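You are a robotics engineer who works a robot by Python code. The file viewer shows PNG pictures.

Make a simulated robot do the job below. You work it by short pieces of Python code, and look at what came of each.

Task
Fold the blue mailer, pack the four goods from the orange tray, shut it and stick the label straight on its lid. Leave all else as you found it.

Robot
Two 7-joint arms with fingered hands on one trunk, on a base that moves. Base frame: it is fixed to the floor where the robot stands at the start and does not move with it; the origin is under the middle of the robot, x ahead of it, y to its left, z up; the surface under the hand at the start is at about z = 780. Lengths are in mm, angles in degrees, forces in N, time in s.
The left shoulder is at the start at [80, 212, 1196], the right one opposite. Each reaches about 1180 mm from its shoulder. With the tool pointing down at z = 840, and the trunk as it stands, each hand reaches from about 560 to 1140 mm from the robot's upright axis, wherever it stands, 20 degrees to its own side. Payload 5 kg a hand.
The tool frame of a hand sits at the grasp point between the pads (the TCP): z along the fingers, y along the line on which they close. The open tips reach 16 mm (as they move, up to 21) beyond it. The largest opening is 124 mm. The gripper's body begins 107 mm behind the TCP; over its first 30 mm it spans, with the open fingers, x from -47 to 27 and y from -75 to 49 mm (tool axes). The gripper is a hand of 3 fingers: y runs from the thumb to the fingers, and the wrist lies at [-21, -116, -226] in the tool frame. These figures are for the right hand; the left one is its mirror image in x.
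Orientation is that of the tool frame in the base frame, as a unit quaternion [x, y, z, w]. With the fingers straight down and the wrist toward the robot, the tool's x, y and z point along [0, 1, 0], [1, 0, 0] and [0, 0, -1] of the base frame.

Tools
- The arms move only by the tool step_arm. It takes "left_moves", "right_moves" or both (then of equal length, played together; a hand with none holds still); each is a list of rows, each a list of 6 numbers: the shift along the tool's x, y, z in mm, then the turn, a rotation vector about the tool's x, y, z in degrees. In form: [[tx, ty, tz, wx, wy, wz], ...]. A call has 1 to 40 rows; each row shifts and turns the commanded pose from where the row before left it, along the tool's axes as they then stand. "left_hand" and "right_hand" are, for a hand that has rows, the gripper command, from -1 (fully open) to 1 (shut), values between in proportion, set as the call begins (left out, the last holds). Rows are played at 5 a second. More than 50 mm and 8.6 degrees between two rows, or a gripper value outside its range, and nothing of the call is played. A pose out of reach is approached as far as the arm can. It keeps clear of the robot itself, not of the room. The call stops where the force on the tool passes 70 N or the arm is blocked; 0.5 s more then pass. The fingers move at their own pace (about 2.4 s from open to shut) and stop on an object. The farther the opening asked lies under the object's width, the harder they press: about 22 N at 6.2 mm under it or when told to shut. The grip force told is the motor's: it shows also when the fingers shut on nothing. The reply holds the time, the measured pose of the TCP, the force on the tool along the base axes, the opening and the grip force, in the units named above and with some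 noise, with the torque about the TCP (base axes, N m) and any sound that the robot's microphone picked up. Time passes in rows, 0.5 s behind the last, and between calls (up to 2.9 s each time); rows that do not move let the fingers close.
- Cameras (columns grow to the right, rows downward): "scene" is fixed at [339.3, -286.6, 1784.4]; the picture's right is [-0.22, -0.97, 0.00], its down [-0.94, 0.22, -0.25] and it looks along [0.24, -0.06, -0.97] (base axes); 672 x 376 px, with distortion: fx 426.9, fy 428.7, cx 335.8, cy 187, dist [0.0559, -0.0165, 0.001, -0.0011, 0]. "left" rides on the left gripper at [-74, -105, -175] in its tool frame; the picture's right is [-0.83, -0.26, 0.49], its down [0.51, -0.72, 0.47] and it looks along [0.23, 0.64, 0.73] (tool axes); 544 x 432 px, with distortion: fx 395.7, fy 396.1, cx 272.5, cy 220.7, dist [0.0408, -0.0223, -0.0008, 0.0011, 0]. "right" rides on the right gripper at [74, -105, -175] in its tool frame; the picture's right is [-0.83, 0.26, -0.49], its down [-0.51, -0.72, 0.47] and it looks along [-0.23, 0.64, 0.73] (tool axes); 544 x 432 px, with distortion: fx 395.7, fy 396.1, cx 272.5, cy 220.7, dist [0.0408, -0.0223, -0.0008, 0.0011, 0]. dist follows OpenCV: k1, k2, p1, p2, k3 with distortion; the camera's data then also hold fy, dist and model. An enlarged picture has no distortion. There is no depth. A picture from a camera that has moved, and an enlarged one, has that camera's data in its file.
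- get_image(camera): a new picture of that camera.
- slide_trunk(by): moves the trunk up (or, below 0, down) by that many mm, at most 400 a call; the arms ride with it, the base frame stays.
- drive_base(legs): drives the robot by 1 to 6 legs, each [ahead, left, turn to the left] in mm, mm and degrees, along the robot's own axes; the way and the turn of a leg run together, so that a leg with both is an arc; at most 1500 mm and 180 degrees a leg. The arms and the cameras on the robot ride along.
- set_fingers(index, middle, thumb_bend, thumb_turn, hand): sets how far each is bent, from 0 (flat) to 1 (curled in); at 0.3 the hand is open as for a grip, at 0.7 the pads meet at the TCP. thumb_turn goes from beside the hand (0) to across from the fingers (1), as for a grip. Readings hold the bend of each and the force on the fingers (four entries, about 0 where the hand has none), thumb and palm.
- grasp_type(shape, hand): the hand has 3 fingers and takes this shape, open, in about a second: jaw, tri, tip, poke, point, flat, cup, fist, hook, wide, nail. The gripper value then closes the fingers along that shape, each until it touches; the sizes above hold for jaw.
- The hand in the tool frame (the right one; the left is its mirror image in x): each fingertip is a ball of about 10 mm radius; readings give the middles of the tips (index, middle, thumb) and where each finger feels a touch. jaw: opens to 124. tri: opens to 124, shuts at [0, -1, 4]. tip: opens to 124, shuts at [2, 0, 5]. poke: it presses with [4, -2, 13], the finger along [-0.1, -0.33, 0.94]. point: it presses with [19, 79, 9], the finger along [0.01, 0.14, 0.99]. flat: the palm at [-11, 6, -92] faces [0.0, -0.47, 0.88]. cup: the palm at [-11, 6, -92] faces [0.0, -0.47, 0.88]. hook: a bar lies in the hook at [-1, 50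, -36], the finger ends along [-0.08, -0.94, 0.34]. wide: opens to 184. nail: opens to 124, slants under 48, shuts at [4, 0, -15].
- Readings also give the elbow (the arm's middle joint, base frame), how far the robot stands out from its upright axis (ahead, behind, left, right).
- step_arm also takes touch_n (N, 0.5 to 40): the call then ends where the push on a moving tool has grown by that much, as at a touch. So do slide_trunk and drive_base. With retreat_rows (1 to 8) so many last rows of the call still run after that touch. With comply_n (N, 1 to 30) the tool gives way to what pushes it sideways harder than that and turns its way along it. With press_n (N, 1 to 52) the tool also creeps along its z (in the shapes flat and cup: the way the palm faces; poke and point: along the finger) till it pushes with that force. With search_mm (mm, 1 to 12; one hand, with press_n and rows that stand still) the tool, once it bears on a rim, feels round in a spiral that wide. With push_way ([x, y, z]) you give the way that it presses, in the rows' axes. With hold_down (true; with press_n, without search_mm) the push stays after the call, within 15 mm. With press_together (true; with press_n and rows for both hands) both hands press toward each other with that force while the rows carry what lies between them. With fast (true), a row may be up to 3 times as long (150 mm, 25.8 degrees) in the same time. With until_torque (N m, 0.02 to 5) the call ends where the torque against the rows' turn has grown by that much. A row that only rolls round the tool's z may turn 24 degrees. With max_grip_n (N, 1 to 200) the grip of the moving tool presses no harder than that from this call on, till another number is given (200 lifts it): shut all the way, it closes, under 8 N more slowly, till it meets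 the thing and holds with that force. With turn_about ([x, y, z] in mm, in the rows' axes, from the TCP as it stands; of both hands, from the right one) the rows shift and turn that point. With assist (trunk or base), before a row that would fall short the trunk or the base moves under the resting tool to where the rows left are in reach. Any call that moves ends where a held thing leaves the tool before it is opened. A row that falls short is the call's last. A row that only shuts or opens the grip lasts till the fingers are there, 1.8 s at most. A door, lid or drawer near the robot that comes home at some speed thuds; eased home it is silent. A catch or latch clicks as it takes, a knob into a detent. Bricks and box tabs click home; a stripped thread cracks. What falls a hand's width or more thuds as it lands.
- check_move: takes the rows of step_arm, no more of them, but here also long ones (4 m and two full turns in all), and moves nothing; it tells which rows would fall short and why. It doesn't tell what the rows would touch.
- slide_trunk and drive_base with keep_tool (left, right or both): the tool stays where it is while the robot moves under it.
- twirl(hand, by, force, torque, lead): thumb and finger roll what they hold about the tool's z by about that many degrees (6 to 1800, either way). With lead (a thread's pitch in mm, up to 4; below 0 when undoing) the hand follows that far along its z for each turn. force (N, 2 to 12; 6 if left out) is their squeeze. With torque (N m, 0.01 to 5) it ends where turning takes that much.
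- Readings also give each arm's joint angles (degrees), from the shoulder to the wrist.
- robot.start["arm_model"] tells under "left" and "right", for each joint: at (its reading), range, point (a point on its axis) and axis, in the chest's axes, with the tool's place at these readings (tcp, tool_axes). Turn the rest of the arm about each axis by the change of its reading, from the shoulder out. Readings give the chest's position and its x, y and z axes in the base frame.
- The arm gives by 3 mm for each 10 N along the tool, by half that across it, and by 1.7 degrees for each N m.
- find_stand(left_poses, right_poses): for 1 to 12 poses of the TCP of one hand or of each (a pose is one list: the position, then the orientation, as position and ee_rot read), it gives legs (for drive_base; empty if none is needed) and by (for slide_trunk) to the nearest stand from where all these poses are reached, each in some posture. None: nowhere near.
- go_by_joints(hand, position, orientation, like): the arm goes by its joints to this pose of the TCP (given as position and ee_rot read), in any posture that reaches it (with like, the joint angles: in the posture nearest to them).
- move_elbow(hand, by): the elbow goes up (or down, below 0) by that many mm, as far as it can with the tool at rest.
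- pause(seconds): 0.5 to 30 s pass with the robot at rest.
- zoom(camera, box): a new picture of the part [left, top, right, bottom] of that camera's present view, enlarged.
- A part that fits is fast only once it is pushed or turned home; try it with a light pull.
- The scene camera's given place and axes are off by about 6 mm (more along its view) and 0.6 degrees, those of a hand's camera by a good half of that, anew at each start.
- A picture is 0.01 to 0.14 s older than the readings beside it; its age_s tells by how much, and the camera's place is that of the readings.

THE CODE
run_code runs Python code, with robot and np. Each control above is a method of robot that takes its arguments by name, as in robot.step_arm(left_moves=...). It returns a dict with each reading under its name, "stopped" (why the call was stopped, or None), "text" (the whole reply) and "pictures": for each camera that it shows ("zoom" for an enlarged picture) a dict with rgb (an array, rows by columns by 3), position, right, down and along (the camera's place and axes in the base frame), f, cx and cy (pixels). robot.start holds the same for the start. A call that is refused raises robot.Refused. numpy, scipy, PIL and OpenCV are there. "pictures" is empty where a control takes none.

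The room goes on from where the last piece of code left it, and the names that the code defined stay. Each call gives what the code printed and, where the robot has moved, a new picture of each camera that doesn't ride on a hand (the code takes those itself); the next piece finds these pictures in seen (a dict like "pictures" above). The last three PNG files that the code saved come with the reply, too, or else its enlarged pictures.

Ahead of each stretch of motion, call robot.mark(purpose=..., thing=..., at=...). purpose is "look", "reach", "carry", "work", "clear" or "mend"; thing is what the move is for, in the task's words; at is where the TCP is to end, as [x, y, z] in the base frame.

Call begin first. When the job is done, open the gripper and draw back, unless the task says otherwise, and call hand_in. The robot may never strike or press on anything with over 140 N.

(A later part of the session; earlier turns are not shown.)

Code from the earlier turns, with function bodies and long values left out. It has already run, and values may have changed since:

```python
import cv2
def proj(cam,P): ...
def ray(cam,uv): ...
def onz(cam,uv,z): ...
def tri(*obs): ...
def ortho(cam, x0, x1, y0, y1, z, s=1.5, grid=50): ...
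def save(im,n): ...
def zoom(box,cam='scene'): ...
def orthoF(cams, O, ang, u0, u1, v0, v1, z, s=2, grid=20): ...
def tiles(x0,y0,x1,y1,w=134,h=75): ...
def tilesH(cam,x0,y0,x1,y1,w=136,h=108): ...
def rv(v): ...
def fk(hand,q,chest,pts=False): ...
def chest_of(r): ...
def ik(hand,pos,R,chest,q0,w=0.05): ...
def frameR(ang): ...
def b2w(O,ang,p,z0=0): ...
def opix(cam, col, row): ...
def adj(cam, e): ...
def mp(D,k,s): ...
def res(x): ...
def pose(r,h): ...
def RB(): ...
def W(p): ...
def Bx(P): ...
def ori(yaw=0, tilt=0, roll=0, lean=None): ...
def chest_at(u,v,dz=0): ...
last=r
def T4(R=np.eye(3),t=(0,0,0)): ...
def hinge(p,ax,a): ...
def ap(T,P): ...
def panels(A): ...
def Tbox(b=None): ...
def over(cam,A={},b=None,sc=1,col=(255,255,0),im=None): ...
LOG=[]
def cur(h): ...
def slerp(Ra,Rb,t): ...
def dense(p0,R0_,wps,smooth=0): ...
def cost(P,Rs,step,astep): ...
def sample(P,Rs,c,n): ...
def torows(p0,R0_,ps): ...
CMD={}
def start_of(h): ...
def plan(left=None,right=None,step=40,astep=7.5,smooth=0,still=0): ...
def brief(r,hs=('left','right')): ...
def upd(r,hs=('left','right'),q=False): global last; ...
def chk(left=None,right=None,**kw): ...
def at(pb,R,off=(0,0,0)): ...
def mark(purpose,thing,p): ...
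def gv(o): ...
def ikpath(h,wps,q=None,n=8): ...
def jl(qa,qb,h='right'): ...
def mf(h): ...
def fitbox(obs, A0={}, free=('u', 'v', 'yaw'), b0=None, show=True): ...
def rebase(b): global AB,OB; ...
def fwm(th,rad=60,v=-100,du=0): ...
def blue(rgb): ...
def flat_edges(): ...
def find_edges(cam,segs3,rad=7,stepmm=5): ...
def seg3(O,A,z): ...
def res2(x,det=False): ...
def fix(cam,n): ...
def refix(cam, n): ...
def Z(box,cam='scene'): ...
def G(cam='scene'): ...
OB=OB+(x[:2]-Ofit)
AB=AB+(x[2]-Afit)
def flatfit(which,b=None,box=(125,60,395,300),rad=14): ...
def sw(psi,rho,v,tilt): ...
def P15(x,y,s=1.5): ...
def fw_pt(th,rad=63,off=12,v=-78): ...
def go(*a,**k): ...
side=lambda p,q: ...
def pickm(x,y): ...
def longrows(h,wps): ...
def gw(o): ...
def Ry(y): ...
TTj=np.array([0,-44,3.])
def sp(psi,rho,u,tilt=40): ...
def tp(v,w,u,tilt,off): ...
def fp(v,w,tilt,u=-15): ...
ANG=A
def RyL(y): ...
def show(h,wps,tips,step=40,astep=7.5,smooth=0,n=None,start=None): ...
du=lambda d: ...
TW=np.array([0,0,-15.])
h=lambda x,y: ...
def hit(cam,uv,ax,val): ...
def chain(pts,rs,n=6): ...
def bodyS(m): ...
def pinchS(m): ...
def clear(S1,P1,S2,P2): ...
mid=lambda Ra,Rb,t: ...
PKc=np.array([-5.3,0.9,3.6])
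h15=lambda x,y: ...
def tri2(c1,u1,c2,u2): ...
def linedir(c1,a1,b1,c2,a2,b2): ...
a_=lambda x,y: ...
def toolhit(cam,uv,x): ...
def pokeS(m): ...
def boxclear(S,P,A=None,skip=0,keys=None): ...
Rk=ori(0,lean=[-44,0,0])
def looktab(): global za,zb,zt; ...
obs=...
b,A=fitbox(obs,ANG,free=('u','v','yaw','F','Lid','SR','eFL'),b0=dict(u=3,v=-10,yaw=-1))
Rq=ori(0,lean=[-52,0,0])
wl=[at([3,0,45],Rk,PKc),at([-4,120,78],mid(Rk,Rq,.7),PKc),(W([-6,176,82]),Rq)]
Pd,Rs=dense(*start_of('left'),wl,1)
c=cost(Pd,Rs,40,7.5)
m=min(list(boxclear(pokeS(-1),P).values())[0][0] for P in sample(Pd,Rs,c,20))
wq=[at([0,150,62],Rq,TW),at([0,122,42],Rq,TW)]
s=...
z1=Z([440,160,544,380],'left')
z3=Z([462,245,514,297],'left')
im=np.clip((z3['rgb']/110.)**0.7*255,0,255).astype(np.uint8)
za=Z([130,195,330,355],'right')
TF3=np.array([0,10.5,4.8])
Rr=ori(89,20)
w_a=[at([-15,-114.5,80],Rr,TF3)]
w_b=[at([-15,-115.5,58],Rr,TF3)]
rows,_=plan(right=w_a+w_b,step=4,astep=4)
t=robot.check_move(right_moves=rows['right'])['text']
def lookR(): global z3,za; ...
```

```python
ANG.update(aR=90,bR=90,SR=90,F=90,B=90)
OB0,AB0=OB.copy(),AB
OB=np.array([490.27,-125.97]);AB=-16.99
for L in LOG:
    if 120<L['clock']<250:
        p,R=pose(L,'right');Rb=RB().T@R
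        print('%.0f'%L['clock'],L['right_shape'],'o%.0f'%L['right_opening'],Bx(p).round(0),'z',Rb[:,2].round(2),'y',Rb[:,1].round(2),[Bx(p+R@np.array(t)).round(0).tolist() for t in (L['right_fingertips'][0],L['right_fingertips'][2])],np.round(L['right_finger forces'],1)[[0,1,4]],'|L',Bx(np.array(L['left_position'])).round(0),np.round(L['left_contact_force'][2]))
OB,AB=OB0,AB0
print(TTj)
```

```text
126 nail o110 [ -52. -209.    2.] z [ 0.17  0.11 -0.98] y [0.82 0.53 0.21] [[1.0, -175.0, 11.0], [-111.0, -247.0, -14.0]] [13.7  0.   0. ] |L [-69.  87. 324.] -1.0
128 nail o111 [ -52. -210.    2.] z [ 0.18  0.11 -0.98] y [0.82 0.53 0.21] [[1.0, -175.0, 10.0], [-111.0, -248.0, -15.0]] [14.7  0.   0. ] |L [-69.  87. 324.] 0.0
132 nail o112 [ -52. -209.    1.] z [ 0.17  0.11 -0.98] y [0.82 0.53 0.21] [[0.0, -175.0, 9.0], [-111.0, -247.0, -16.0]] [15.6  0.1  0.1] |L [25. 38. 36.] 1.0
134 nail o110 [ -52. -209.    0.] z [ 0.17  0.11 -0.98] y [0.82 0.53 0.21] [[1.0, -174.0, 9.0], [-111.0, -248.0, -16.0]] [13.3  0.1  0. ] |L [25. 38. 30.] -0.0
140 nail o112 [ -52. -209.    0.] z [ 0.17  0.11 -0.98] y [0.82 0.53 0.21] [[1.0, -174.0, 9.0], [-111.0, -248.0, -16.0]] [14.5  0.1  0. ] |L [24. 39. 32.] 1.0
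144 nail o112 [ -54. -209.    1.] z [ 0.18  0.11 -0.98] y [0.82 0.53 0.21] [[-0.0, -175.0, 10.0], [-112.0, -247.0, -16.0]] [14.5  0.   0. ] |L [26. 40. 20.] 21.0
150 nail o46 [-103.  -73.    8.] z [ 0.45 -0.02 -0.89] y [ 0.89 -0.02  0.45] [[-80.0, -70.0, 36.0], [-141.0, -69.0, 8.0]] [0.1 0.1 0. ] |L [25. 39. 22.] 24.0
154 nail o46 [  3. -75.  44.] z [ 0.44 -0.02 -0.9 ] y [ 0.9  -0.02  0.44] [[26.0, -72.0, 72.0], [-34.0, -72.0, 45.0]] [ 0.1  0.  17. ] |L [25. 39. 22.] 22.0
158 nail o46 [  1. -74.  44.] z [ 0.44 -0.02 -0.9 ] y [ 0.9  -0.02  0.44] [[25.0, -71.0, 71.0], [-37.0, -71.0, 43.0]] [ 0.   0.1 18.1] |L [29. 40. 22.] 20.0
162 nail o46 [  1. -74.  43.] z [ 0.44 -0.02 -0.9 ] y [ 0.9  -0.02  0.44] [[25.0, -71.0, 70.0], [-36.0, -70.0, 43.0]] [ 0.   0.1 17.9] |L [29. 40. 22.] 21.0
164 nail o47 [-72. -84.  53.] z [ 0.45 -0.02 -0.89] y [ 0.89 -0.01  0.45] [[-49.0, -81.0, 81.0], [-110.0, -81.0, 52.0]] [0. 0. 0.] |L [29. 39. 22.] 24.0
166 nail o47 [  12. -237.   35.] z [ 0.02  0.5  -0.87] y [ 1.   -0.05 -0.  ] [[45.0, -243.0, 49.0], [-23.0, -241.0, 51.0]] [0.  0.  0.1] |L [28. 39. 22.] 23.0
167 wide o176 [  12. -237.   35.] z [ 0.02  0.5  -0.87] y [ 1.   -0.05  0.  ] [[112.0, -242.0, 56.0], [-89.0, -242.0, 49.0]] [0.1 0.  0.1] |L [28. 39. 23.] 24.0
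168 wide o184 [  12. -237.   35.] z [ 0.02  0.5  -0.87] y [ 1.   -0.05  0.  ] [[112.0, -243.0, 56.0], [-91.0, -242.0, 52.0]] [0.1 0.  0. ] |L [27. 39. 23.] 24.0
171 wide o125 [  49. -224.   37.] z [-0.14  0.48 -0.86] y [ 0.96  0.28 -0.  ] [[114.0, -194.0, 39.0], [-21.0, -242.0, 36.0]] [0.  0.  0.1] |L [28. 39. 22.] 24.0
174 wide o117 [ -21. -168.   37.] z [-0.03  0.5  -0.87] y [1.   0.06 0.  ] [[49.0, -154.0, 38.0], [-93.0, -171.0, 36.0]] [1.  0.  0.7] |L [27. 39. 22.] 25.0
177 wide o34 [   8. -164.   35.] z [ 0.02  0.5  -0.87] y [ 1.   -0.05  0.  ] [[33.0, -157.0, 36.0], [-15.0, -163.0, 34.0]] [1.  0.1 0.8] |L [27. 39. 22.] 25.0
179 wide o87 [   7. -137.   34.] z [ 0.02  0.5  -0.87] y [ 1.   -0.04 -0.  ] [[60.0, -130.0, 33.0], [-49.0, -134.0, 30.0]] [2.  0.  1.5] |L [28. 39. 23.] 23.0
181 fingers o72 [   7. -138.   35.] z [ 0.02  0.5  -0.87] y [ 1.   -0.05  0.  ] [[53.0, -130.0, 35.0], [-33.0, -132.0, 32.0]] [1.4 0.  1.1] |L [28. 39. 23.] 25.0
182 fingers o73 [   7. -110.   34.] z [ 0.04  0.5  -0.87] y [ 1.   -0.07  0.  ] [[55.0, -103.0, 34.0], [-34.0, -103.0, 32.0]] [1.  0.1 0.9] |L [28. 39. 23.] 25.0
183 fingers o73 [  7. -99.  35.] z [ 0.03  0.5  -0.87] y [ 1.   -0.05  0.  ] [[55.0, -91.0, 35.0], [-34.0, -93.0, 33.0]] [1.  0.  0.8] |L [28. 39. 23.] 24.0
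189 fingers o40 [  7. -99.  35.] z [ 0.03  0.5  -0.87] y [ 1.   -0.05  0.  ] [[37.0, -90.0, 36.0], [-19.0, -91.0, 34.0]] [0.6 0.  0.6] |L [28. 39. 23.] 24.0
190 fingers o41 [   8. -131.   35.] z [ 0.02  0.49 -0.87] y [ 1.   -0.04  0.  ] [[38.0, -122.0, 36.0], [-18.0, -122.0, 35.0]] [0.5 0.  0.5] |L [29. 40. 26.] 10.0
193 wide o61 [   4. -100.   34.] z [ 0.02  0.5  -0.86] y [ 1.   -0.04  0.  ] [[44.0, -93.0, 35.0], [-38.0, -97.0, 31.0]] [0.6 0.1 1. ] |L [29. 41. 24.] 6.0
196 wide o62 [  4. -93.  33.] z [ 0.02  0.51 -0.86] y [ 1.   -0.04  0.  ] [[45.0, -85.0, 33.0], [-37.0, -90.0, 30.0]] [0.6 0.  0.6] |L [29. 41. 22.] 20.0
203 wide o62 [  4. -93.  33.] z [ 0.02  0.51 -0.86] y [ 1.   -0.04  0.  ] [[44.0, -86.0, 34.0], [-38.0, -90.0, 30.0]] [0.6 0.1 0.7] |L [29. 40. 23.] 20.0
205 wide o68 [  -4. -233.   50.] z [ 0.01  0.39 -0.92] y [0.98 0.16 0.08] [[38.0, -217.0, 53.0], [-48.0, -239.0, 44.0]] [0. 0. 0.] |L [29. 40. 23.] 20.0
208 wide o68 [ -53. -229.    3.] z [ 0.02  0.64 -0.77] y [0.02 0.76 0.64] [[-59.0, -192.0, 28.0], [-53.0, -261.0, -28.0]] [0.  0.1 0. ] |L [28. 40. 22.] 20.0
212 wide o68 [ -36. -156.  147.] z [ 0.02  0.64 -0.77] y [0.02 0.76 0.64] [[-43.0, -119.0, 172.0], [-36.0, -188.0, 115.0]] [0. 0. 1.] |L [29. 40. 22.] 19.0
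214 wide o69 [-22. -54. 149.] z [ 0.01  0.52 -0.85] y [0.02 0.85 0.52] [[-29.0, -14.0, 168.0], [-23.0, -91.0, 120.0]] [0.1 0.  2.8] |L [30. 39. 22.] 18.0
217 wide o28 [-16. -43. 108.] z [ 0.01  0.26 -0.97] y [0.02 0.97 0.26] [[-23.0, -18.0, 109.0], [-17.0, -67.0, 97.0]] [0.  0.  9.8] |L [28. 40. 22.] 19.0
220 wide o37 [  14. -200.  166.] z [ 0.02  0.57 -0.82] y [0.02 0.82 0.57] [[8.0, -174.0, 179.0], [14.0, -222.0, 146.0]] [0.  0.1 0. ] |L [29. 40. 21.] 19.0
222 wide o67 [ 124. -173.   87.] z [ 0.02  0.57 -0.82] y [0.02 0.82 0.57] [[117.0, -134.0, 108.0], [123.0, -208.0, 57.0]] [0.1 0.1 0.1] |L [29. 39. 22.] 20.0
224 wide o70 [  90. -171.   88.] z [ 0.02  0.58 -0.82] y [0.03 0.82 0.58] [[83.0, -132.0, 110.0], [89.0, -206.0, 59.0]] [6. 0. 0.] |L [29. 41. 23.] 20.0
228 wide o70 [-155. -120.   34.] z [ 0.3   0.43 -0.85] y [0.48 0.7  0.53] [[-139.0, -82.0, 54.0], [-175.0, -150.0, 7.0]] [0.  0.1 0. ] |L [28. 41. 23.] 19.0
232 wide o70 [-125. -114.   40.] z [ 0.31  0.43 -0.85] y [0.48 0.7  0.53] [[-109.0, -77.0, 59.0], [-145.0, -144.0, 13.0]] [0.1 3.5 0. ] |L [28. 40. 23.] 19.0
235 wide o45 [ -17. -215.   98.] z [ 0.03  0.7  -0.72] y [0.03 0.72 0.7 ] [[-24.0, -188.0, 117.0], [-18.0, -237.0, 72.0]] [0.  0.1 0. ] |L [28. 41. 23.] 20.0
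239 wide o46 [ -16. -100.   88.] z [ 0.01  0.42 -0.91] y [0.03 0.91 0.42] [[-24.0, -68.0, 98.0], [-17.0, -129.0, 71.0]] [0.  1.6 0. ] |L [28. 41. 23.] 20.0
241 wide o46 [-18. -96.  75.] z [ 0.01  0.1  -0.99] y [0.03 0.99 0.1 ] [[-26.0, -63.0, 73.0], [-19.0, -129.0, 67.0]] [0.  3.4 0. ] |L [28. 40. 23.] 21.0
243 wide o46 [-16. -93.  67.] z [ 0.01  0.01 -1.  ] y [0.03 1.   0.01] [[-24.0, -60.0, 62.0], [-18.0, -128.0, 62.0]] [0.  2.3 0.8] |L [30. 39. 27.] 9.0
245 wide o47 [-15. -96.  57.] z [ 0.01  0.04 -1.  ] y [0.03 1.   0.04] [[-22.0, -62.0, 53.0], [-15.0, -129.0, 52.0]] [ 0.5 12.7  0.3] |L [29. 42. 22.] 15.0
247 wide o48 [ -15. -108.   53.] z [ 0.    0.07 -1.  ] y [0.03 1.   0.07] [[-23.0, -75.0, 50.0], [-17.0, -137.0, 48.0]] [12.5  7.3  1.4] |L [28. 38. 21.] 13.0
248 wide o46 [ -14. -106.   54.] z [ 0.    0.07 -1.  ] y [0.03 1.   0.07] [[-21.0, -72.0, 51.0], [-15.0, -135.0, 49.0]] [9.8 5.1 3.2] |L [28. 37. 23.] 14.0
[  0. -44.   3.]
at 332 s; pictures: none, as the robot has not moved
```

```python
Re=ori(2,lean=[-30,0,0])
wl=[at([0,150,44],ori(1,lean=[-43,0,0]),TW),(W([0,162,35]),Re)]
wr=[at([-15,-114.5,72],Rr,TF3)]
wl2=[(W([-1,93,33]),Re)]
rows,_=plan(left=wl+wl2,smooth=1)
t=robot.check_move(left_moves=rows['left'])['text'];print(len(rows['left']),t[:100])
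if 'fall short' not in t:
    mark('work','left ears of the blue mailer',wl2[-1][0])
    r=go(left=wl,right=wr,smooth=1,step=15,left_hand=-0.9,q=True)
    r=upd(robot.step_arm(left_moves=[[0]*6]*10,left_hand=0.3,max_grip_n=200))
    l=G('left');s=Z([110,160,370,306])
    save(over(s,ANG,sc=1.5),'a.png'); save(over(l,ANG,sc=1.5),'b.png')
```

```text
5 every row is in reach
left fingertips at the last pose, as now bent (base frame): [[607.0, -88.0, 82
  !! left off by [ 0.7  1.  -1.9], 0.3 deg
  !! right off by [ 1.9 -0.6 11.9], 0.5 deg
t=337.2 stop=None
 L tcp [  0.3 163.8  34.5] F [-0.4  1.3  0.7] open 35.0 grip 1.1 ff [0.9, 0.1, 0.1, 0.1, 0.7, 0.0] tips [[29.9, 155.4, 33.8], [17.0, 174.4, 22.0], [-29.3, 160.7, 32.4]]
 R tcp [ -13.3 -126.6   84.9] F [-0.6 -3.8 25. ] open 0.0 grip 4.6 ff [9.9, 5.1, 0.0, 0.0, 17.5, 0.0] tips [[-22.9, -114.2, 81.6], [2.8, -116.0, 84.7], [-12.8, -131.7, 81.4]]
  left_mean force: [0.38, 0.68, 0.14]
  left_touch: [[-15.4, 26.0, 9.1], None, [-7.5, -25.5, 7.8]]
  right_mean force: [-1.97, -2.34, 23.71]
  right_touch: [[9.3, 5.6, 10.0], [-15.8, 5.8, 10.7], [-0.1, -2.1, 9.0]]
  left joints allow a turn about the tool's z of: [360.0, -110.0]
at 337 s; pictures: scene, a.png, b.png
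```

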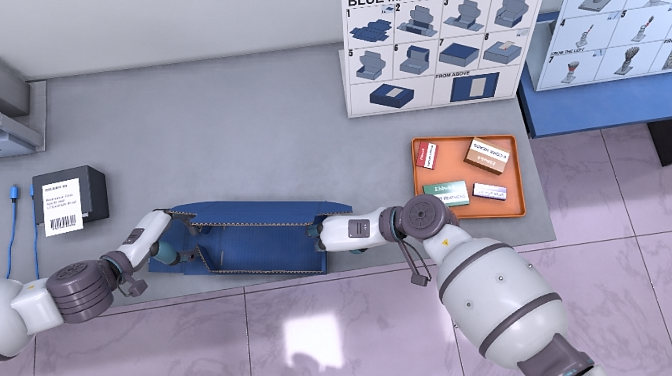

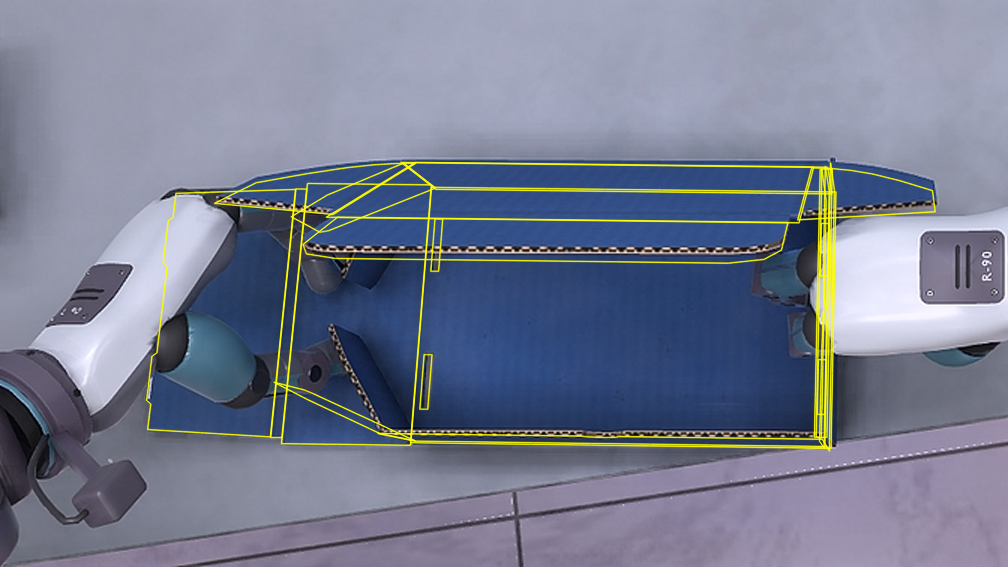

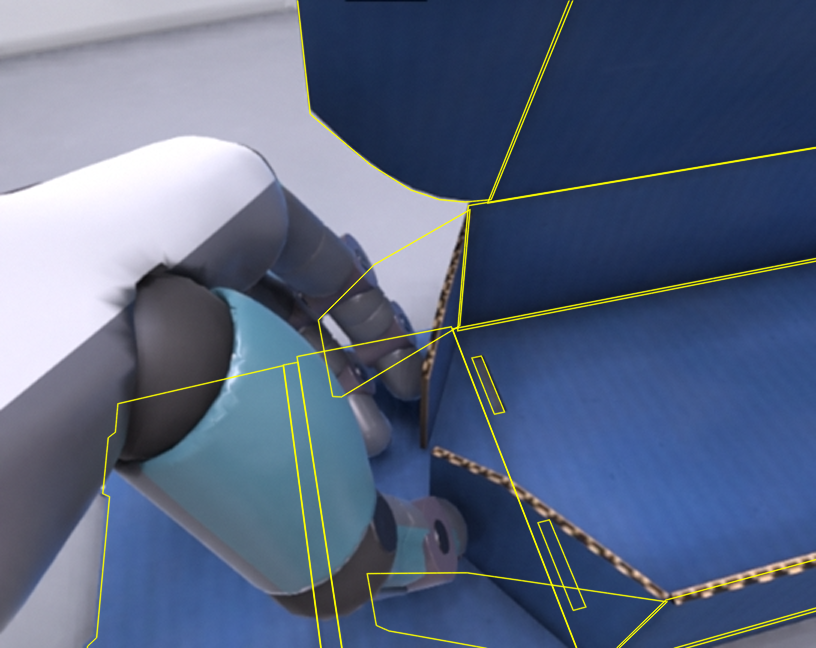

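```python
r=go(left=[(W([0,150,34]),Re),(W([-1,93,33]),Re)],step=12,left_hand=0.29,touch_n=10)
l=G('left');s=Z([110,160,370,306]);A=dict(ANG,eFL=135,eBL=135)
save(over(s,A,sc=1.5),'a.png'); save(over(l,A,sc=1.5),'b.png')
```

```text
t=340.5 stop=None
 L tcp [-1.  94.7 33.1] F [-0.   1.3 -0.2] open 61.1 grip 0.6 ff [1.1, 0.0, 0.1, 0.0, 1.8, 0.1] tips [[40.0, 86.4, 32.8], [39.6, 106.4, 21.0], [-40.9, 92.5, 30.2]]
  left_touch: [[-14.9, 58.5, -10.7], None, [-4.9, -61.0, -18.2]]
  right_touch: [[9.0, 4.7, 10.1], [-16.5, 5.9, 10.9], [0.1, -3.9, 9.0]]
  left joints allow a turn about the tool's z of: [360.0, -100.0]
at 341 s; pictures: scene, a.png, b.png
```

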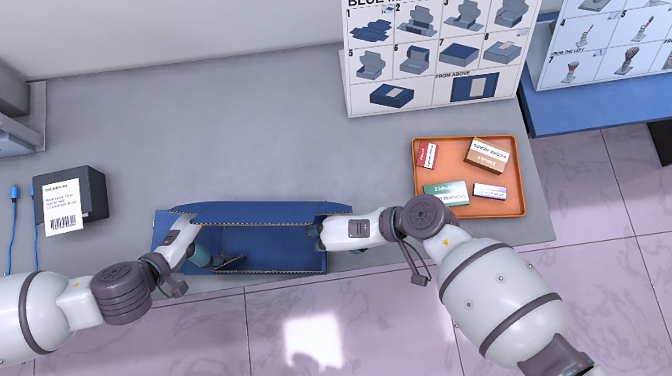

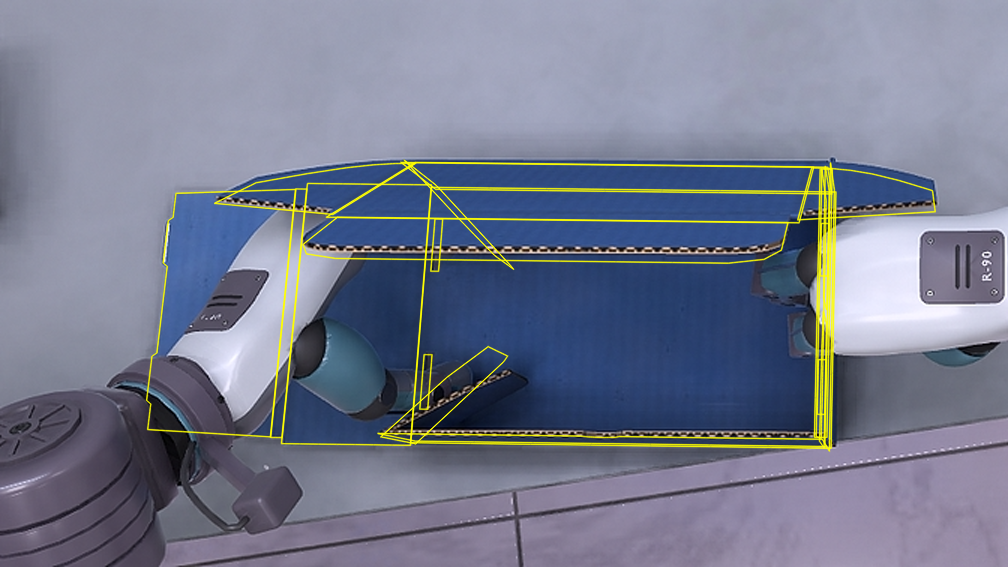

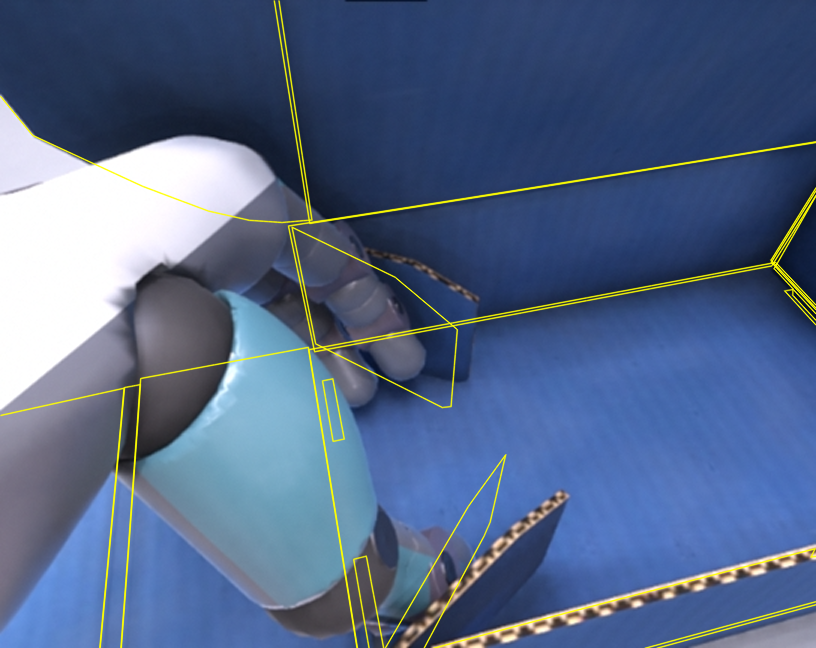

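```python
r=upd(robot.pause(seconds=7),('left',))
def jawS(m,o):
    y=o/2+10
    return np.array(chain([(9*m,y,4),(9*m,y+12,-15),(9*m,min(y+20,72),-43),(9*m,39,-98)],[10,12,13,13])+chain([(-16*m,y,4),(-16*m,y+12,-15),(-16*m,min(y+20,72),-43),(-16*m,39,-98)],[10,12,13,13])+chain([(0,-y,3),(0,-y-13,-21),(0,-y*.5-47,-62),(0,-55,-115)],[11,13,15,22])+bodyS(m))
wA=[(W([0,150,40]),Re),(W([0,140,105]),ori(2,lean=[-25,0,0])),(W([25,90,150]),ori(2,lean=[-22,0,0])),(W([82,88,150]),ori(2,lean=[-22,0,0]))]
Rs0=ori(-60,35);TT=np.array([0,-41,3.])
wB=[(W([10,120,150]),ori(-10,8,lean=[-18,0,0])),at([-50,300,70],ori(-52,30),TT),at([-52,305,20],Rs0,TT)]
wC=[at([-32,262,18],Rs0,TT)]
rows,_=plan(left=wA+wB+wC,smooth=1);print(len(rows['left']))
print(robot.check_move(left_moves=rows['left'][:40])['text'][:400])
ikpath('left',wA+wB+wC,n=10)
# holder
s0=G('scene')
for n,uv,zz in(('label near L',(46,236),90),('label near R',(83,229),90),('label far R',(79,178),90),('holder top far R',(89,164),90),('holder foot near R',(109,217),0)):
    print(n,hit(s0,uv,2,zz))
P=wB[-1];print([Bx(P[0]+P[1]@np.array(t)).round(0) for t in((21,-116,-226),(-74,-105,-175),(0,-75,-120))])
```

```text
t=347.6 stop=None
 L tcp [-0.9 94.6 32.9] F [ 0.7  1.3 -0.5] open 61.9 grip 0.5 ff [0.9, 0.1, 0.0, 0.1, 1.6, 0.0] tips [[40.1, 86.3, 32.6], [39.9, 106.1, 20.4], [-42.0, 92.1, 31.0]]
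  left_mean force: [0.68, 0.93, 0.0]
  left_touch: [[-15.5, 59.3, -12.0], None, [-5.1, -60.7, -18.7]]
  right_mean force: [-1.79, -2.36, 24.02]
  right_touch: [[9.4, 5.3, 10.9], [-16.4, 5.8, 11.0], [0.6, -2.5, 9.1]]
17
every row is in reach
left fingertips at the last pose, as now bent (base frame): [[541.0, 37.0, 845.0], [564.0, 42.0, 846.0], [530.0, 105.0, 800.0]]
[ -0. 148.  50.] [ 96.  60. -86. 122.  35. -50.  98.] 0.0 elbow [-292.  674.  309.] d 507.0
[  4. 132. 112.] [103.  57. -85. 124.  43. -61.  95.] 0.0 elbow [-264.  657.  336.] d 494.0
[ 32.  90. 150.] [108.  50. -84. 120.  47. -67.  93.] 0.0 elbow [-220.  612.  350.] d 523.0
[ 66.  95. 150.] [108.  50. -84. 116.  46. -63.  89.] 0.0 elbow [-218.  609.  351.] d 549.0
[  9. 124. 149.] [106.  57. -85. 127.  35. -60.  87.] 0.0 elbow [-262.  657.  348.] d 472.0
[ -2. 166. 133.] [104.  66. -88. 129.  30. -45.  77.] 0.0 elbow [-315.  701.  353.] d 463.0
[-12. 208. 117.] [103.  73. -91. 128.  27. -29.  66.] 0.0 elbow [-365.  734.  364.] d 468.0
[-23. 250. 102.] [ 107.   79. -100.  125.   29.  -12.   52.] 0.1 elbow [-404.  754.  381.] d 488.0
[-33. 276.  65.] [ 109.   80. -109.  119.   20.    7.   51.] 0.1 elbow [-414.  758.  383.] d 531.0
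[-16. 234.  44.] [ 100.   74. -101.  115.   24.    9.   45.] 0.0 elbow [-376.  738.  353.] d 557.0
label near L [ -4.  460.4  90. ]
label near R [ 11.1 387.3  90. ]
label far R [122.4 413.8  90. ]
holder top far R [154.4 397.5  90. ]
holder foot near R [ 53.3 386.1   0. ]
[array([-130.,  482.,  165.]), array([-193.,  402.,  129.]), array([-101.,  390.,  101.])]
at 348 s; pictures: scene
```

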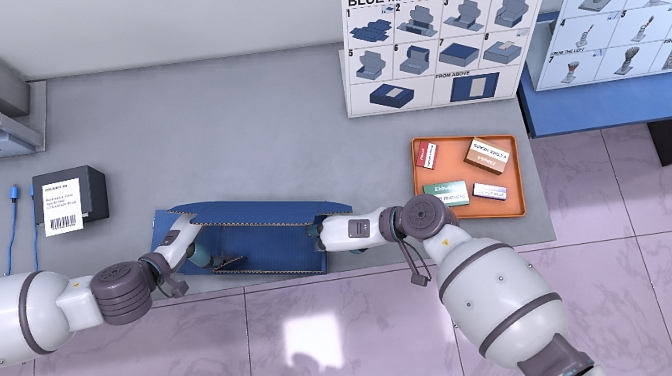

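```python
mark('work','lid of the blue mailer',wA[-1][0])
r=go(left=wA,step=22,smooth=1,still=3);print(brief(r,('right',)))
l=G('left');s=Z([110,120,400,306]);A=dict(ANG,eFL=85,eBL=85,Lid=-35)
save(over(s,A,sc=1.5),'a.png'); save(over(l,A,sc=1.5),'b.png')
```

```text
!! left off by [-1.1  0.7  1.8], 0.2 deg
t=350.6 stop=None
 L tcp [ 80.9  88.7 151.8] F [-3.4  1.   0.2] open 65.6 grip 0.1 ff [0.0, 2.7, 0.0, 0.0, 0.0, 0.1] tips [[124.1, 80.5, 149.4], [121.8, 101.7, 140.8], [36.9, 86.0, 148.6]]
  left_mean force: [-2.12, 0.55, 0.11]
  left_touch: [None, [16.3, 65.9, -3.4], None]
  right_mean force: [2.24, 0.46, 23.8]
  right_touch: [[9.8, 6.1, 11.1], [-16.4, 3.4, 10.9], [0.0, -2.1, 8.3]]
  left joints allow a turn about the tool's z of: [50.0, -100.0]
t=350.6 stop=None
 R tcp [ -13.2 -125.7   85.9] F [ 3.1  1.4 24.8] open 0.0 grip 5.0 ff [12.6, 5.3, 0.0, 0.1, 13.9, 0.0] tips [[-22.8, -112.6, 83.3], [3.0, -115.9, 84.2], [-13.2, -129.5, 82.6]]
  left_mean force: [-2.12, 0.55, 0.11]
  left_touch: [None, [16.3, 65.9, -3.4], None]
  right_mean force: [2.24, 0.46, 23.8]
  right_touch: [[9.8, 6.1, 11.1], [-16.4, 3.4, 10.9], [0.0, -2.1, 8.3]]
  left joints allow a turn about the tool's z of: [50.0, -100.0]
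at 351 s; pictures: scene, a.png, b.png
```

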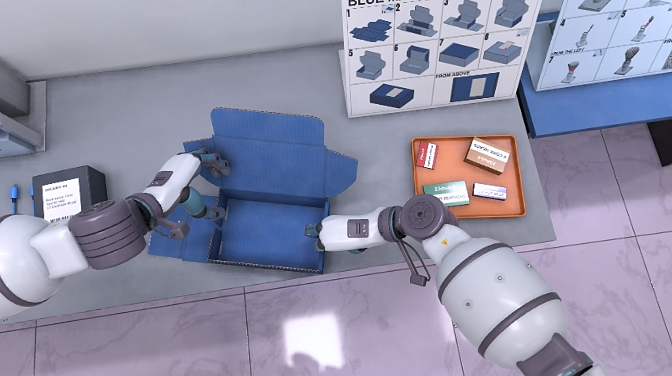

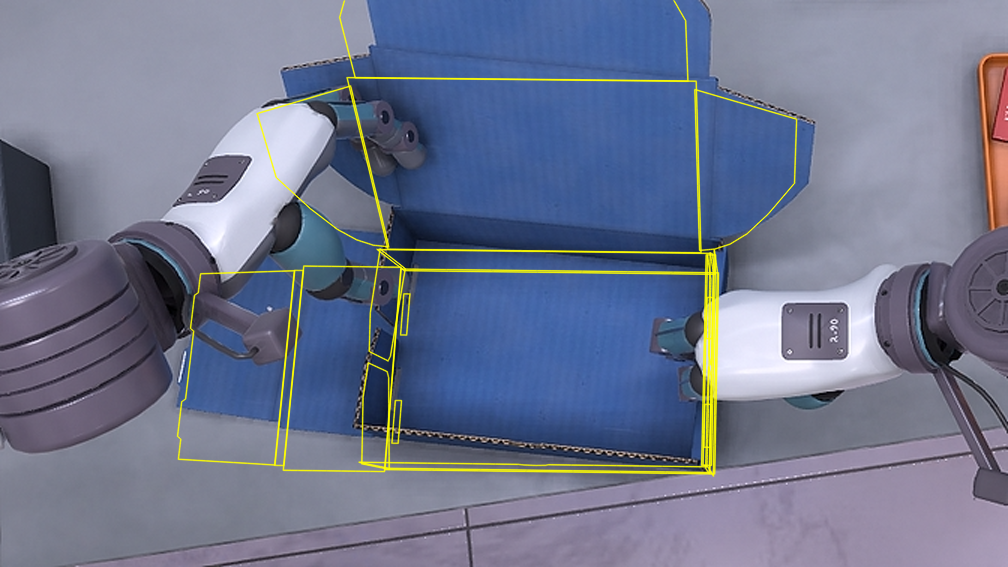

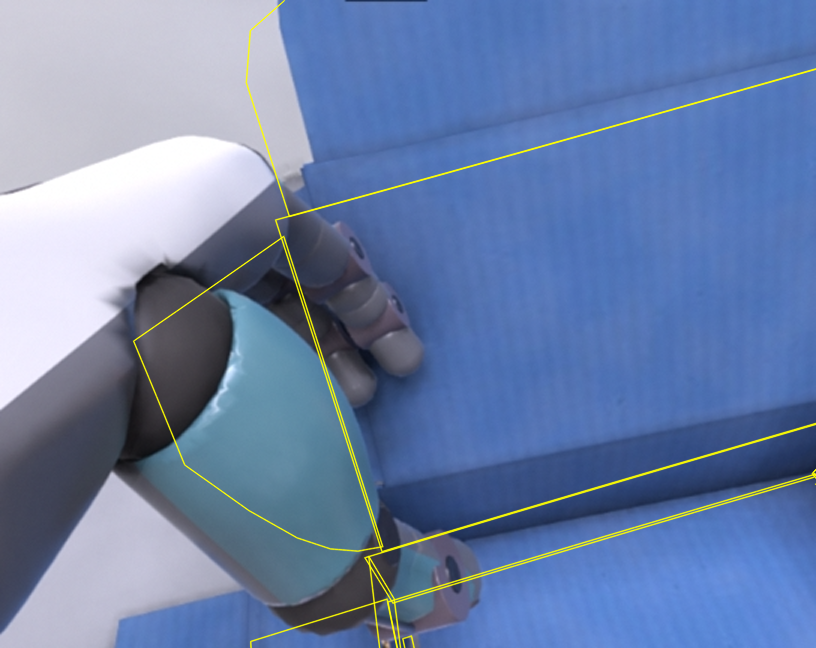

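```python
obs=[(s,h15(179,408),'bL',(-70.9,279.3)),(s,h15(281,433),'SL',(-78,199.5)),(s,h15(355,426),'F',(-151.8,121,1)),(s,h15(705,465),'F',(-151.8,-121,1)),(s,h15(718,470),'SR',(-78,-199.5,0)),(s,h15(727,250),'SR',(78,-199.5,0)),
(s,h15(281,70),'WL',(272.9,178.6,1)),(s,h15(814,122),'WR',(272.9,-178.6,1)),(s,h15(392,207),'B',(152.2,121,1)),(s,h15(367,365),'eFL',(-134,193.1,1)),(s,h15(372,348),'eBL',(134,193.1,1))]
b,A=fitbox(obs,dict(ANG,eFL=88,eBL=88,Lid=-30),free=('u','v','yaw','F','B','Lid','eFL','eBL'),b0=dict(u=10,v=-3,yaw=-4))
rebase(b);ANG.update(A)
Rs0=ori(-58,35)
wB=[(W([5,120,150]),ori(-8,8,lean=[-18,0,0])),at([-55,300,70],ori(-50,30),TT),at([-58,305,22],Rs0,TT)]
rows,_=plan(left=wB,smooth=1);t=robot.check_move(left_moves=rows['left'])['text'];print(len(rows['left']),t[:100])
Pd,Rs=dense(*start_of('left'),wB,1);c=cost(Pd,Rs,40,7.5)
print([list(boxclear(jawS(-1,66),P,A=dict(ANG,Lid=-45)).items())[0] for P in sample(Pd,Rs,c,12)])
if 'fall short' not in t:
    mark('reach','left side panel of the blue mailer',wB[-1][0])
    r=go(left=wB,smooth=1);print(brief(r,('right',)))
    l=G('left');s=Z([110,120,400,306])
    save(over(s,ANG,sc=1.5),'a.png'); save(over(l,ANG,sc=1.5),'b.png')
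```

```text
{'u': 9.7, 'v': -2.7, 'yaw': -4.3, 'F': 88.2, 'B': 90.8, 'Lid': -39.2, 'eFL': 81.9, 'eBL': 85.7} res mm [  1.2   7.7   1.4   2.5   1.    9.4  -2.1   3.5  -7.6  -0.6   0.7  -0.4   3.1   4.    1.5  -1.8  -1.   13.   -1.  -20.3   2.8 -16.6]
box at [ 508.92 -163.13] -17.78186062581605
10 every row is in reach
left fingertips at the last pose, as now bent (base frame): [[556.0, 76.0, 850
[('Lid', (28, 18)), ('WL', (46, 18)), ('eFL', (51, 36)), ('eFL', (49, 36)), ('eFL', (56, 36)), ('WL', (66, 18)), ('eBL', (73, 0)), ('bL', (77, 36)), ('bL', (68, 36)), ('bL', (60, 36)), ('bL', (43, 36)), ('bL', (20, 36))]
t=353.7 stop=None
 L tcp [-41.2 277.8  49.1] F [-0.7  0.1  0.8] open 66.4 grip 0.0 ff [0.1, 0.0, 0.1, 0.0, 0.0, 0.0] tips [[-27.6, 241.2, 69.1], [-7.9, 254.7, 69.3], [-58.9, 306.7, 20.8]]
  right_touch: [[9.9, 6.2, 10.8], [-15.6, 4.4, 11.0], [-0.4, -2.3, 9.0]]
  left joints allow a turn about the tool's z of: [260.0, -10.0]
t=353.7 stop=None
 R tcp [ -13.7 -124.7   85.9] F [ 2.6  0.4 24.3] open 0.0 grip 5.2 ff [12.2, 5.2, 0.0, 0.1, 12.9, 0.0] tips [[-24.3, -112.5, 83.4], [1.7, -113.8, 84.3], [-13.5, -128.5, 82.7]]
  right_touch: [[9.9, 6.2, 10.8], [-15.6, 4.4, 11.0], [-0.4, -2.3, 9.0]]
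  left joints allow a turn about the tool's z of: [260.0, -10.0]
at 354 s; pictures: scene, a.png, b.png
```

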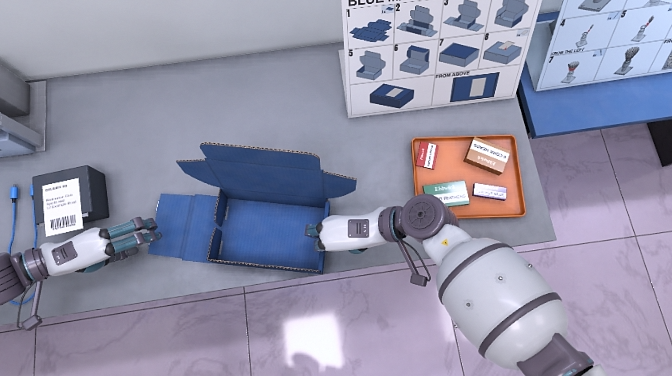

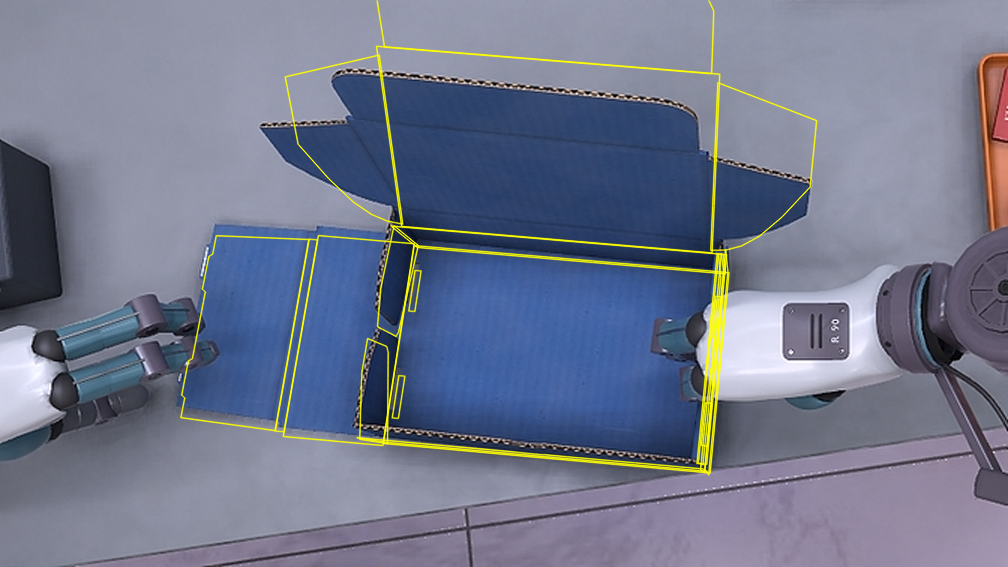

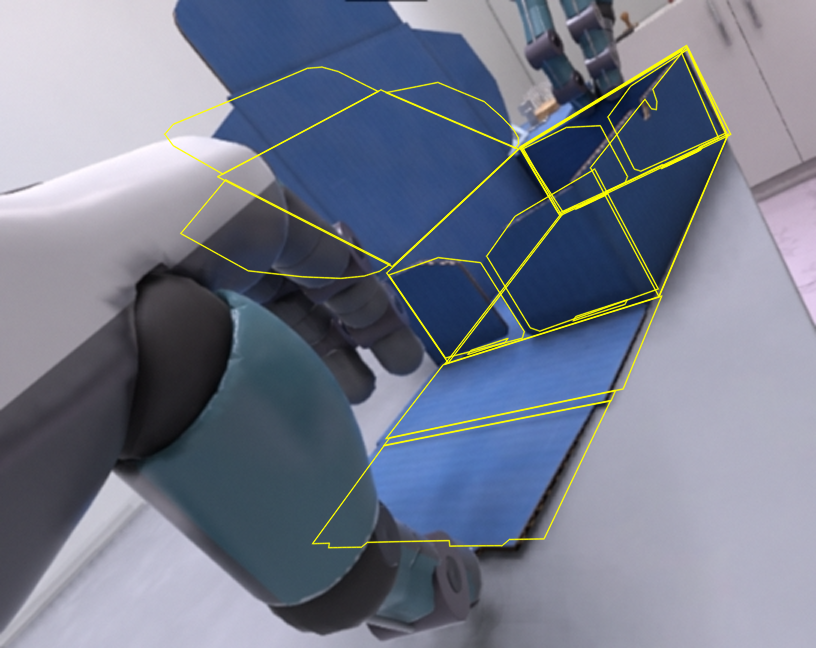

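```python
obs=[(s,h15(178,407),'bL',(-70.9,279.3)),(s,h15(216,224),'bL',(70.9,279.3)),(s,h15(281,434),'SL',(-78,199.5)),(s,h15(319,226),'SL',(78,199.5)),(s,h15(355,426),'F',(-151.8,121,1)),(s,h15(700,462),'F',(-151.8,-121,1)),(s,h15(711,472),'SR',(-78,-199.5,0)),(s,h15(727,250),'SR',(78,-199.5,0)),
(s,h15(260,126),'WL',(272.9,178.6,1)),(s,h15(812,182),'WR',(272.9,-178.6,1)),(s,h15(394,209),'B',(152.2,121,1)),(l,h15(521,547),'bL',(-70.9,279.3))]
b,A=fitbox(obs,dict(ANG,eFL=88,eBL=88,Lid=-14),free=('u','v','yaw','F','B','Lid'),b0=dict(u=3,v=0,yaw=-1))
rebase(b);ANG.update(A);print(brief(last))
save(over(s,ANG,sc=1.5),'a.png')
```

```text
{'u': 1.8, 'v': 1.2, 'yaw': -1.0, 'F': 92.1, 'B': 85.0, 'Lid': -3.9} res mm [ 0.9  0.8  1.4  2.5 -0.2 -4.4  0.3  2.1  0.  -0.5 -0.6  0.4 -5.3 -1.9  0.8 -0.1  0.8  0.3  0.6 -0.  -0.2 -0.1  1.5 -1. ]
box at [ 511.02 -162.58] -18.79447917169245
t=353.7 stop=None
 L tcp [-47.9 275.8  49.1] F [-0.7  0.1  0.8] open 66.4 grip 0.0 ff [0.1, 0.0, 0.1, 0.0, 0.0, 0.0] tips [[-33.7, 239.5, 69.1], [-14.2, 253.3, 69.3], [-66.1, 304.4, 20.8]]
 R tcp [ -13.3 -126.1   85.9] F [ 2.6  0.5 24.3] open 0.0 grip 5.2 ff [12.2, 5.2, 0.0, 0.1, 12.9, 0.0] tips [[-24.1, -114.1, 83.4], [1.9, -115.0, 84.3], [-13.0, -129.9, 82.7]]
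  right_touch: [[9.9, 6.2, 10.8], [-15.6, 4.4, 11.0], [-0.4, -2.3, 9.0]]
  left joints allow a turn about the tool's z of: [260.0, -10.0]
at 354 s; pictures: a.png
```

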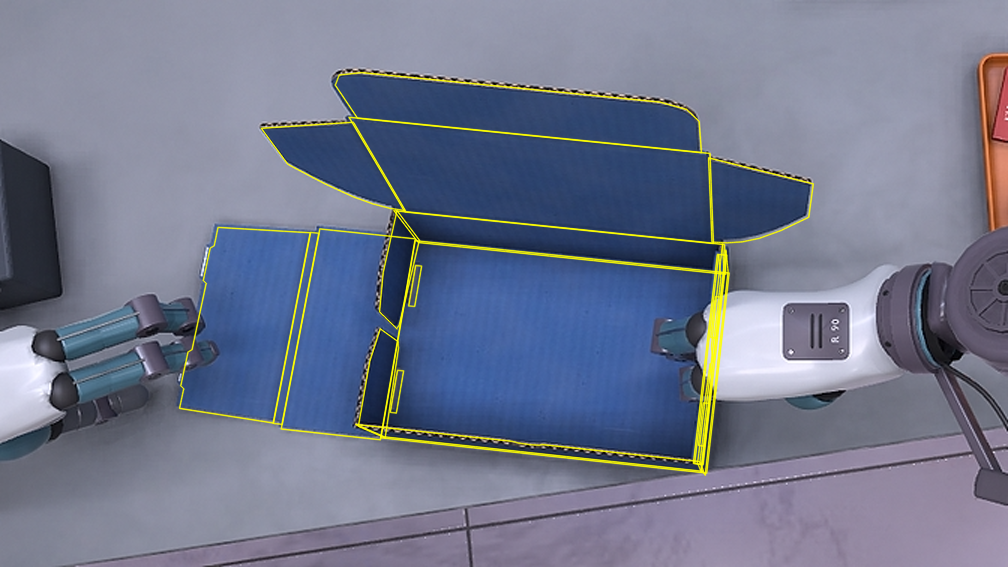

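```python
p,R=CMD['right'];wr=[(p+RB()@np.array([0,-10.,0]),R)]
mark('work','blue mailer',wr[-1][0])
r=go(right=wr,step=4)
l=G('left');s=Z([110,120,400,306])
def tipped(a): 
    R=rv([a,0,0]);pv=np.array([0,-124.5,0]);t=pv-R@pv
    return dict(u=0,v=t[1],w=t[2],yaw=0,rx=a)
save(over(s,ANG,tipped(7),sc=1.5),'a.png'); save(over(l,ANG,tipped(7),sc=1.5),'b.png')
```

```text
!! right off by [ 3.2 -0.  12. ], 0.6 deg
t=354.7 stop=None
 R tcp [ -12.  -136.4   84.9] F [ 1.1 -0.2 22.5] open 0.0 grip 4.9 ff [13.5, 4.4, 0.0, 0.0, 11.9, 0.0] tips [[-22.9, -124.3, 82.4], [3.0, -126.0, 83.0], [-11.8, -140.2, 81.7]]
  right_touch: [[10.8, 6.0, 9.9], [-16.4, 4.3, 11.7], [0.3, -3.0, 9.5]]
  right joints allow a turn about the tool's z of: [220.0, -360.0]
at 355 s; pictures: scene, a.png, b.png
```

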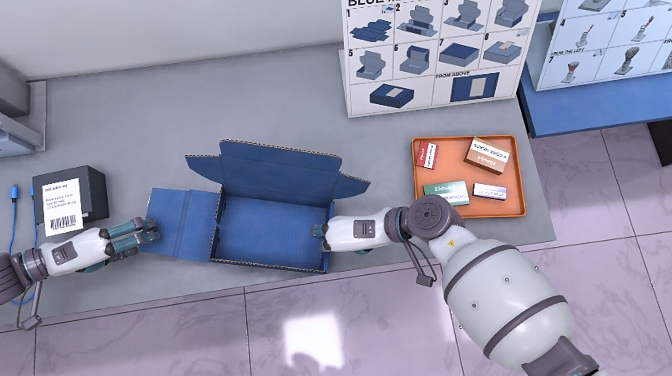

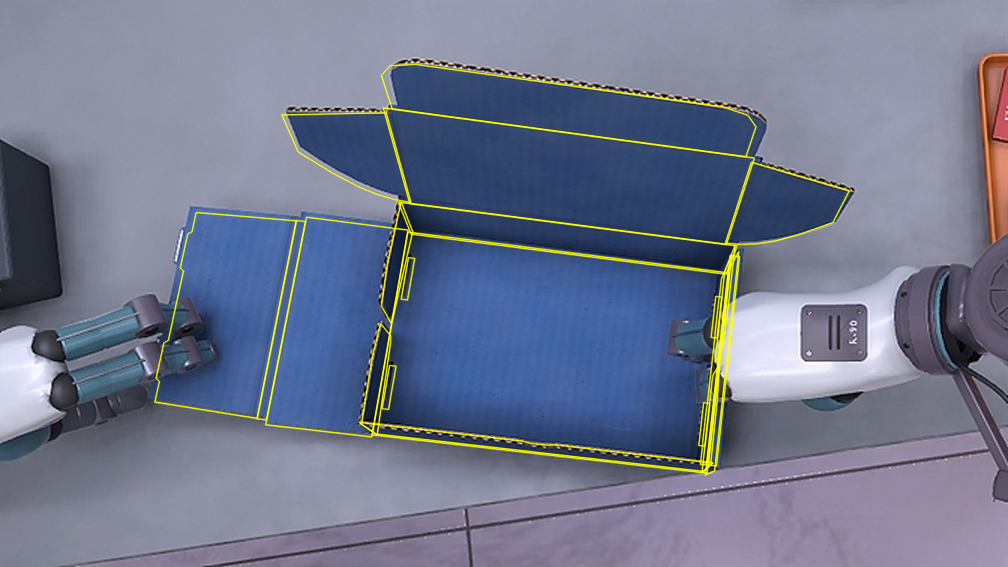

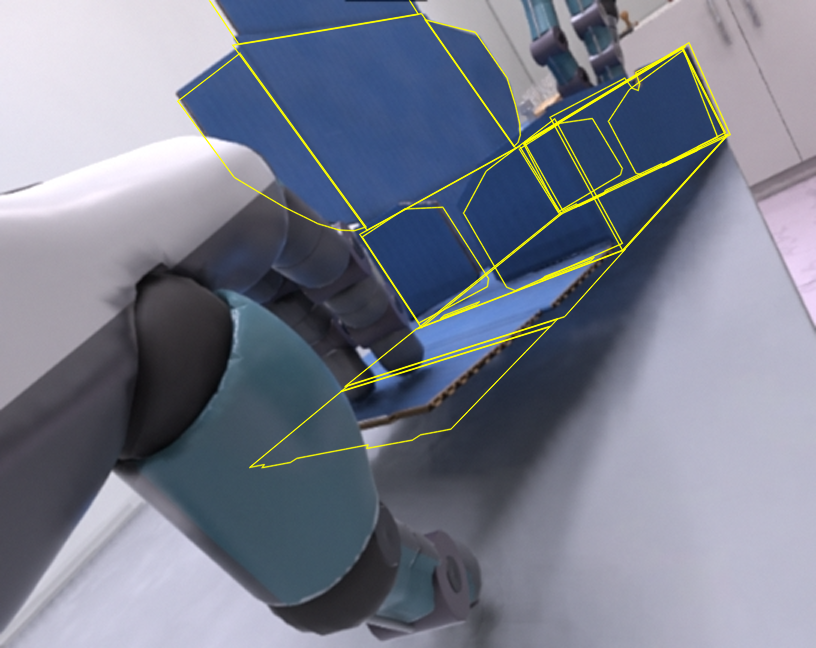

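```python
wC=[at([-40,257,19],ori(-62,35),TT)]
p,R=CMD['right'];pm,Rm=cur('right')
MT=np.array([-16,10.5,5.])
print(last['right_joint angles'])
for yaw,tl,ln in((10,20,30),(30,20,25),(45,20,15),(0,15,35)):
    Rpin=frameR(yaw)@ori(0,tl,lean=[ln,0,0])
    wD=[(pm+RB()@np.array([0,4,2.]),R),(pm+RB()@np.array([2,12,24.]),R),at([15,-45,100],mid(R,Rpin,.75),MT),at([22,-15,45],Rpin,MT),at([22,-12,12],Rpin,MT)]
    rows,_=plan(right=wD,smooth=1);t=robot.check_move(right_moves=rows['right'])['text']
    Pd,Rs=dense(*start_of('right'),wD,1);c=cost(Pd,Rs,40,7.5)
    q=np.array(last['right_joint angles'])
    for p_,R_ in sample(Pd,Rs,c,14): q,e=ik('right',p_,R_,chest_of(last),q)
    _,_,J=fk('right',q,chest_of(last),True)
    print(yaw,tl,ln,len(rows['right']),t[:150].replace('\n',' '),q.round(0),Bx(J[3]).round(0),boxclear(pinchS(1),wD[-1],keys=('F','B','Lid','bR','SR','aR','WR')))
```

```text
[-51.9, 130.3, 57.8, 90.2, -16.4, 50.8, 81.2]
10 20 30 14 every row is in reach right fingertips at the last pose, as now bent (base frame): [[533.0, -157.0, 805.0], [526.0, -179.0, 792.0], [515.0, -163.0, 79 [-63. 135.  59. 116.  -7. -40. 136.] [-296. -495.  379.] {'F': (-8, 59), 'aR': (11, 61), 'bR': (11, 61), 'SR': (14, 62), 'B': (26, 29)}
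30 20 25 11 every row is in reach right fingertips at the last pose, as now bent (base frame): [[525.0, -156.0, 802.0], [526.0, -180.0, 792.0], [510.0, -168.0, 79 [-63. 133.  62. 110.  -3. -16. 118.] [-310. -510.  382.] {'aR': (2, 59), 'bR': (2, 59), 'SR': (5, 61), 'F': (7, 59), 'B': (21, 29)}
45 20 15 9 every row is in reach right fingertips at the last pose, as now bent (base frame): [[518.0, -157.0, 798.0], [526.0, -181.0, 792.0], [507.0, -173.0, 79 [-57. 135.  55. 106.  -6.  -5. 109.] [-295. -496.  415.] {'aR': (5, 59), 'bR': (5, 59), 'SR': (9, 59), 'F': (17, 50), 'B': (25, 29)}
0 15 35 15 every row is in reach right fingertips at the last pose, as now bent (base frame): [[536.0, -160.0, 807.0], [526.0, -179.0, 793.0], [518.0, -162.0, 80 [-63. 136.  60. 116.  -2. -44. 142.] [-291. -490.  379.] {'F': (-6, 59), 'aR': (15, 61), 'bR': (15, 61), 'SR': (20, 62), 'B': (26, 29)}
at 355 s; pictures: scene
```

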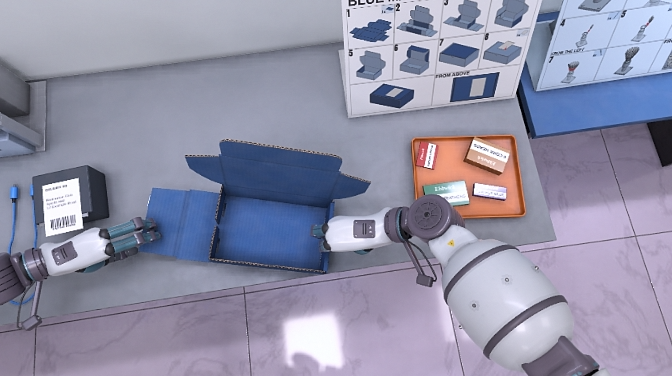

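```python
Rpin=frameR(35)@ori(0,17,lean=[21,0,0])
wD=[(pm+RB()@np.array([0,4,1.]),R),(pm+RB()@np.array([2,10,24.]),R),(W([18,-45,108]),mid(R,Rpin,.75)),(W([25,-12,55]),Rpin),(W([25,-8,32]),Rpin)]
wD2=[(W([25,-8,9]),Rpin)]
Pd,Rs=dense(*start_of('right'),wD+[(W([25,-8,21]),Rpin)],1);c=cost(Pd,Rs,40,7.5)
print([list(boxclear(pinchS(1),P,keys=('F','B','Lid','bR','SR','aR','WR')).items())[0] for P in sample(Pd,Rs,c,12)])
rows,_=plan(right=wD+wD2,smooth=1);t=robot.check_move(right_moves=rows['right'])['text'];print(t[:60])
mark('reach','left side panel of the blue mailer',wC[-1][0])
r=go(left=wC,step=20)
l=G('left');save(over(l,ANG,tipped(8),sc=1.5),'b.png')
```

```text
[('SR', (14, 36)), ('SR', (14, 36)), ('aR', (14, 36)), ('bR', (17, 36)), ('aR', (23, 37)), ('aR', (29, 39)), ('Lid', (32, 29)), ('Lid', (25, 29)), ('Lid', (18, 29)), ('Lid', (11, 29)), ('Lid', (3, 29)), ('B', (-1, 29))]
every row is in reach
right fingertips at the last pose, as 
t=355.7 stop=None
 L tcp [-25.3 228.2  45.5] F [0.6 0.2 1.4] open 66.4 grip 0.0 ff [0.1, 0.0, 0.0, 0.2, 0.0, 0.0] tips [[-14.3, 190.8, 65.6], [6.4, 202.8, 65.7], [-41.0, 258.1, 17.1]]
  right_touch: [[9.7, 5.2, 10.0], [-16.3, 3.8, 12.8], [0.4, -2.7, 8.9]]
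  left joints allow a turn about the tool's z of: [260.0, -20.0]
at 356 s; pictures: scene, b.png
```

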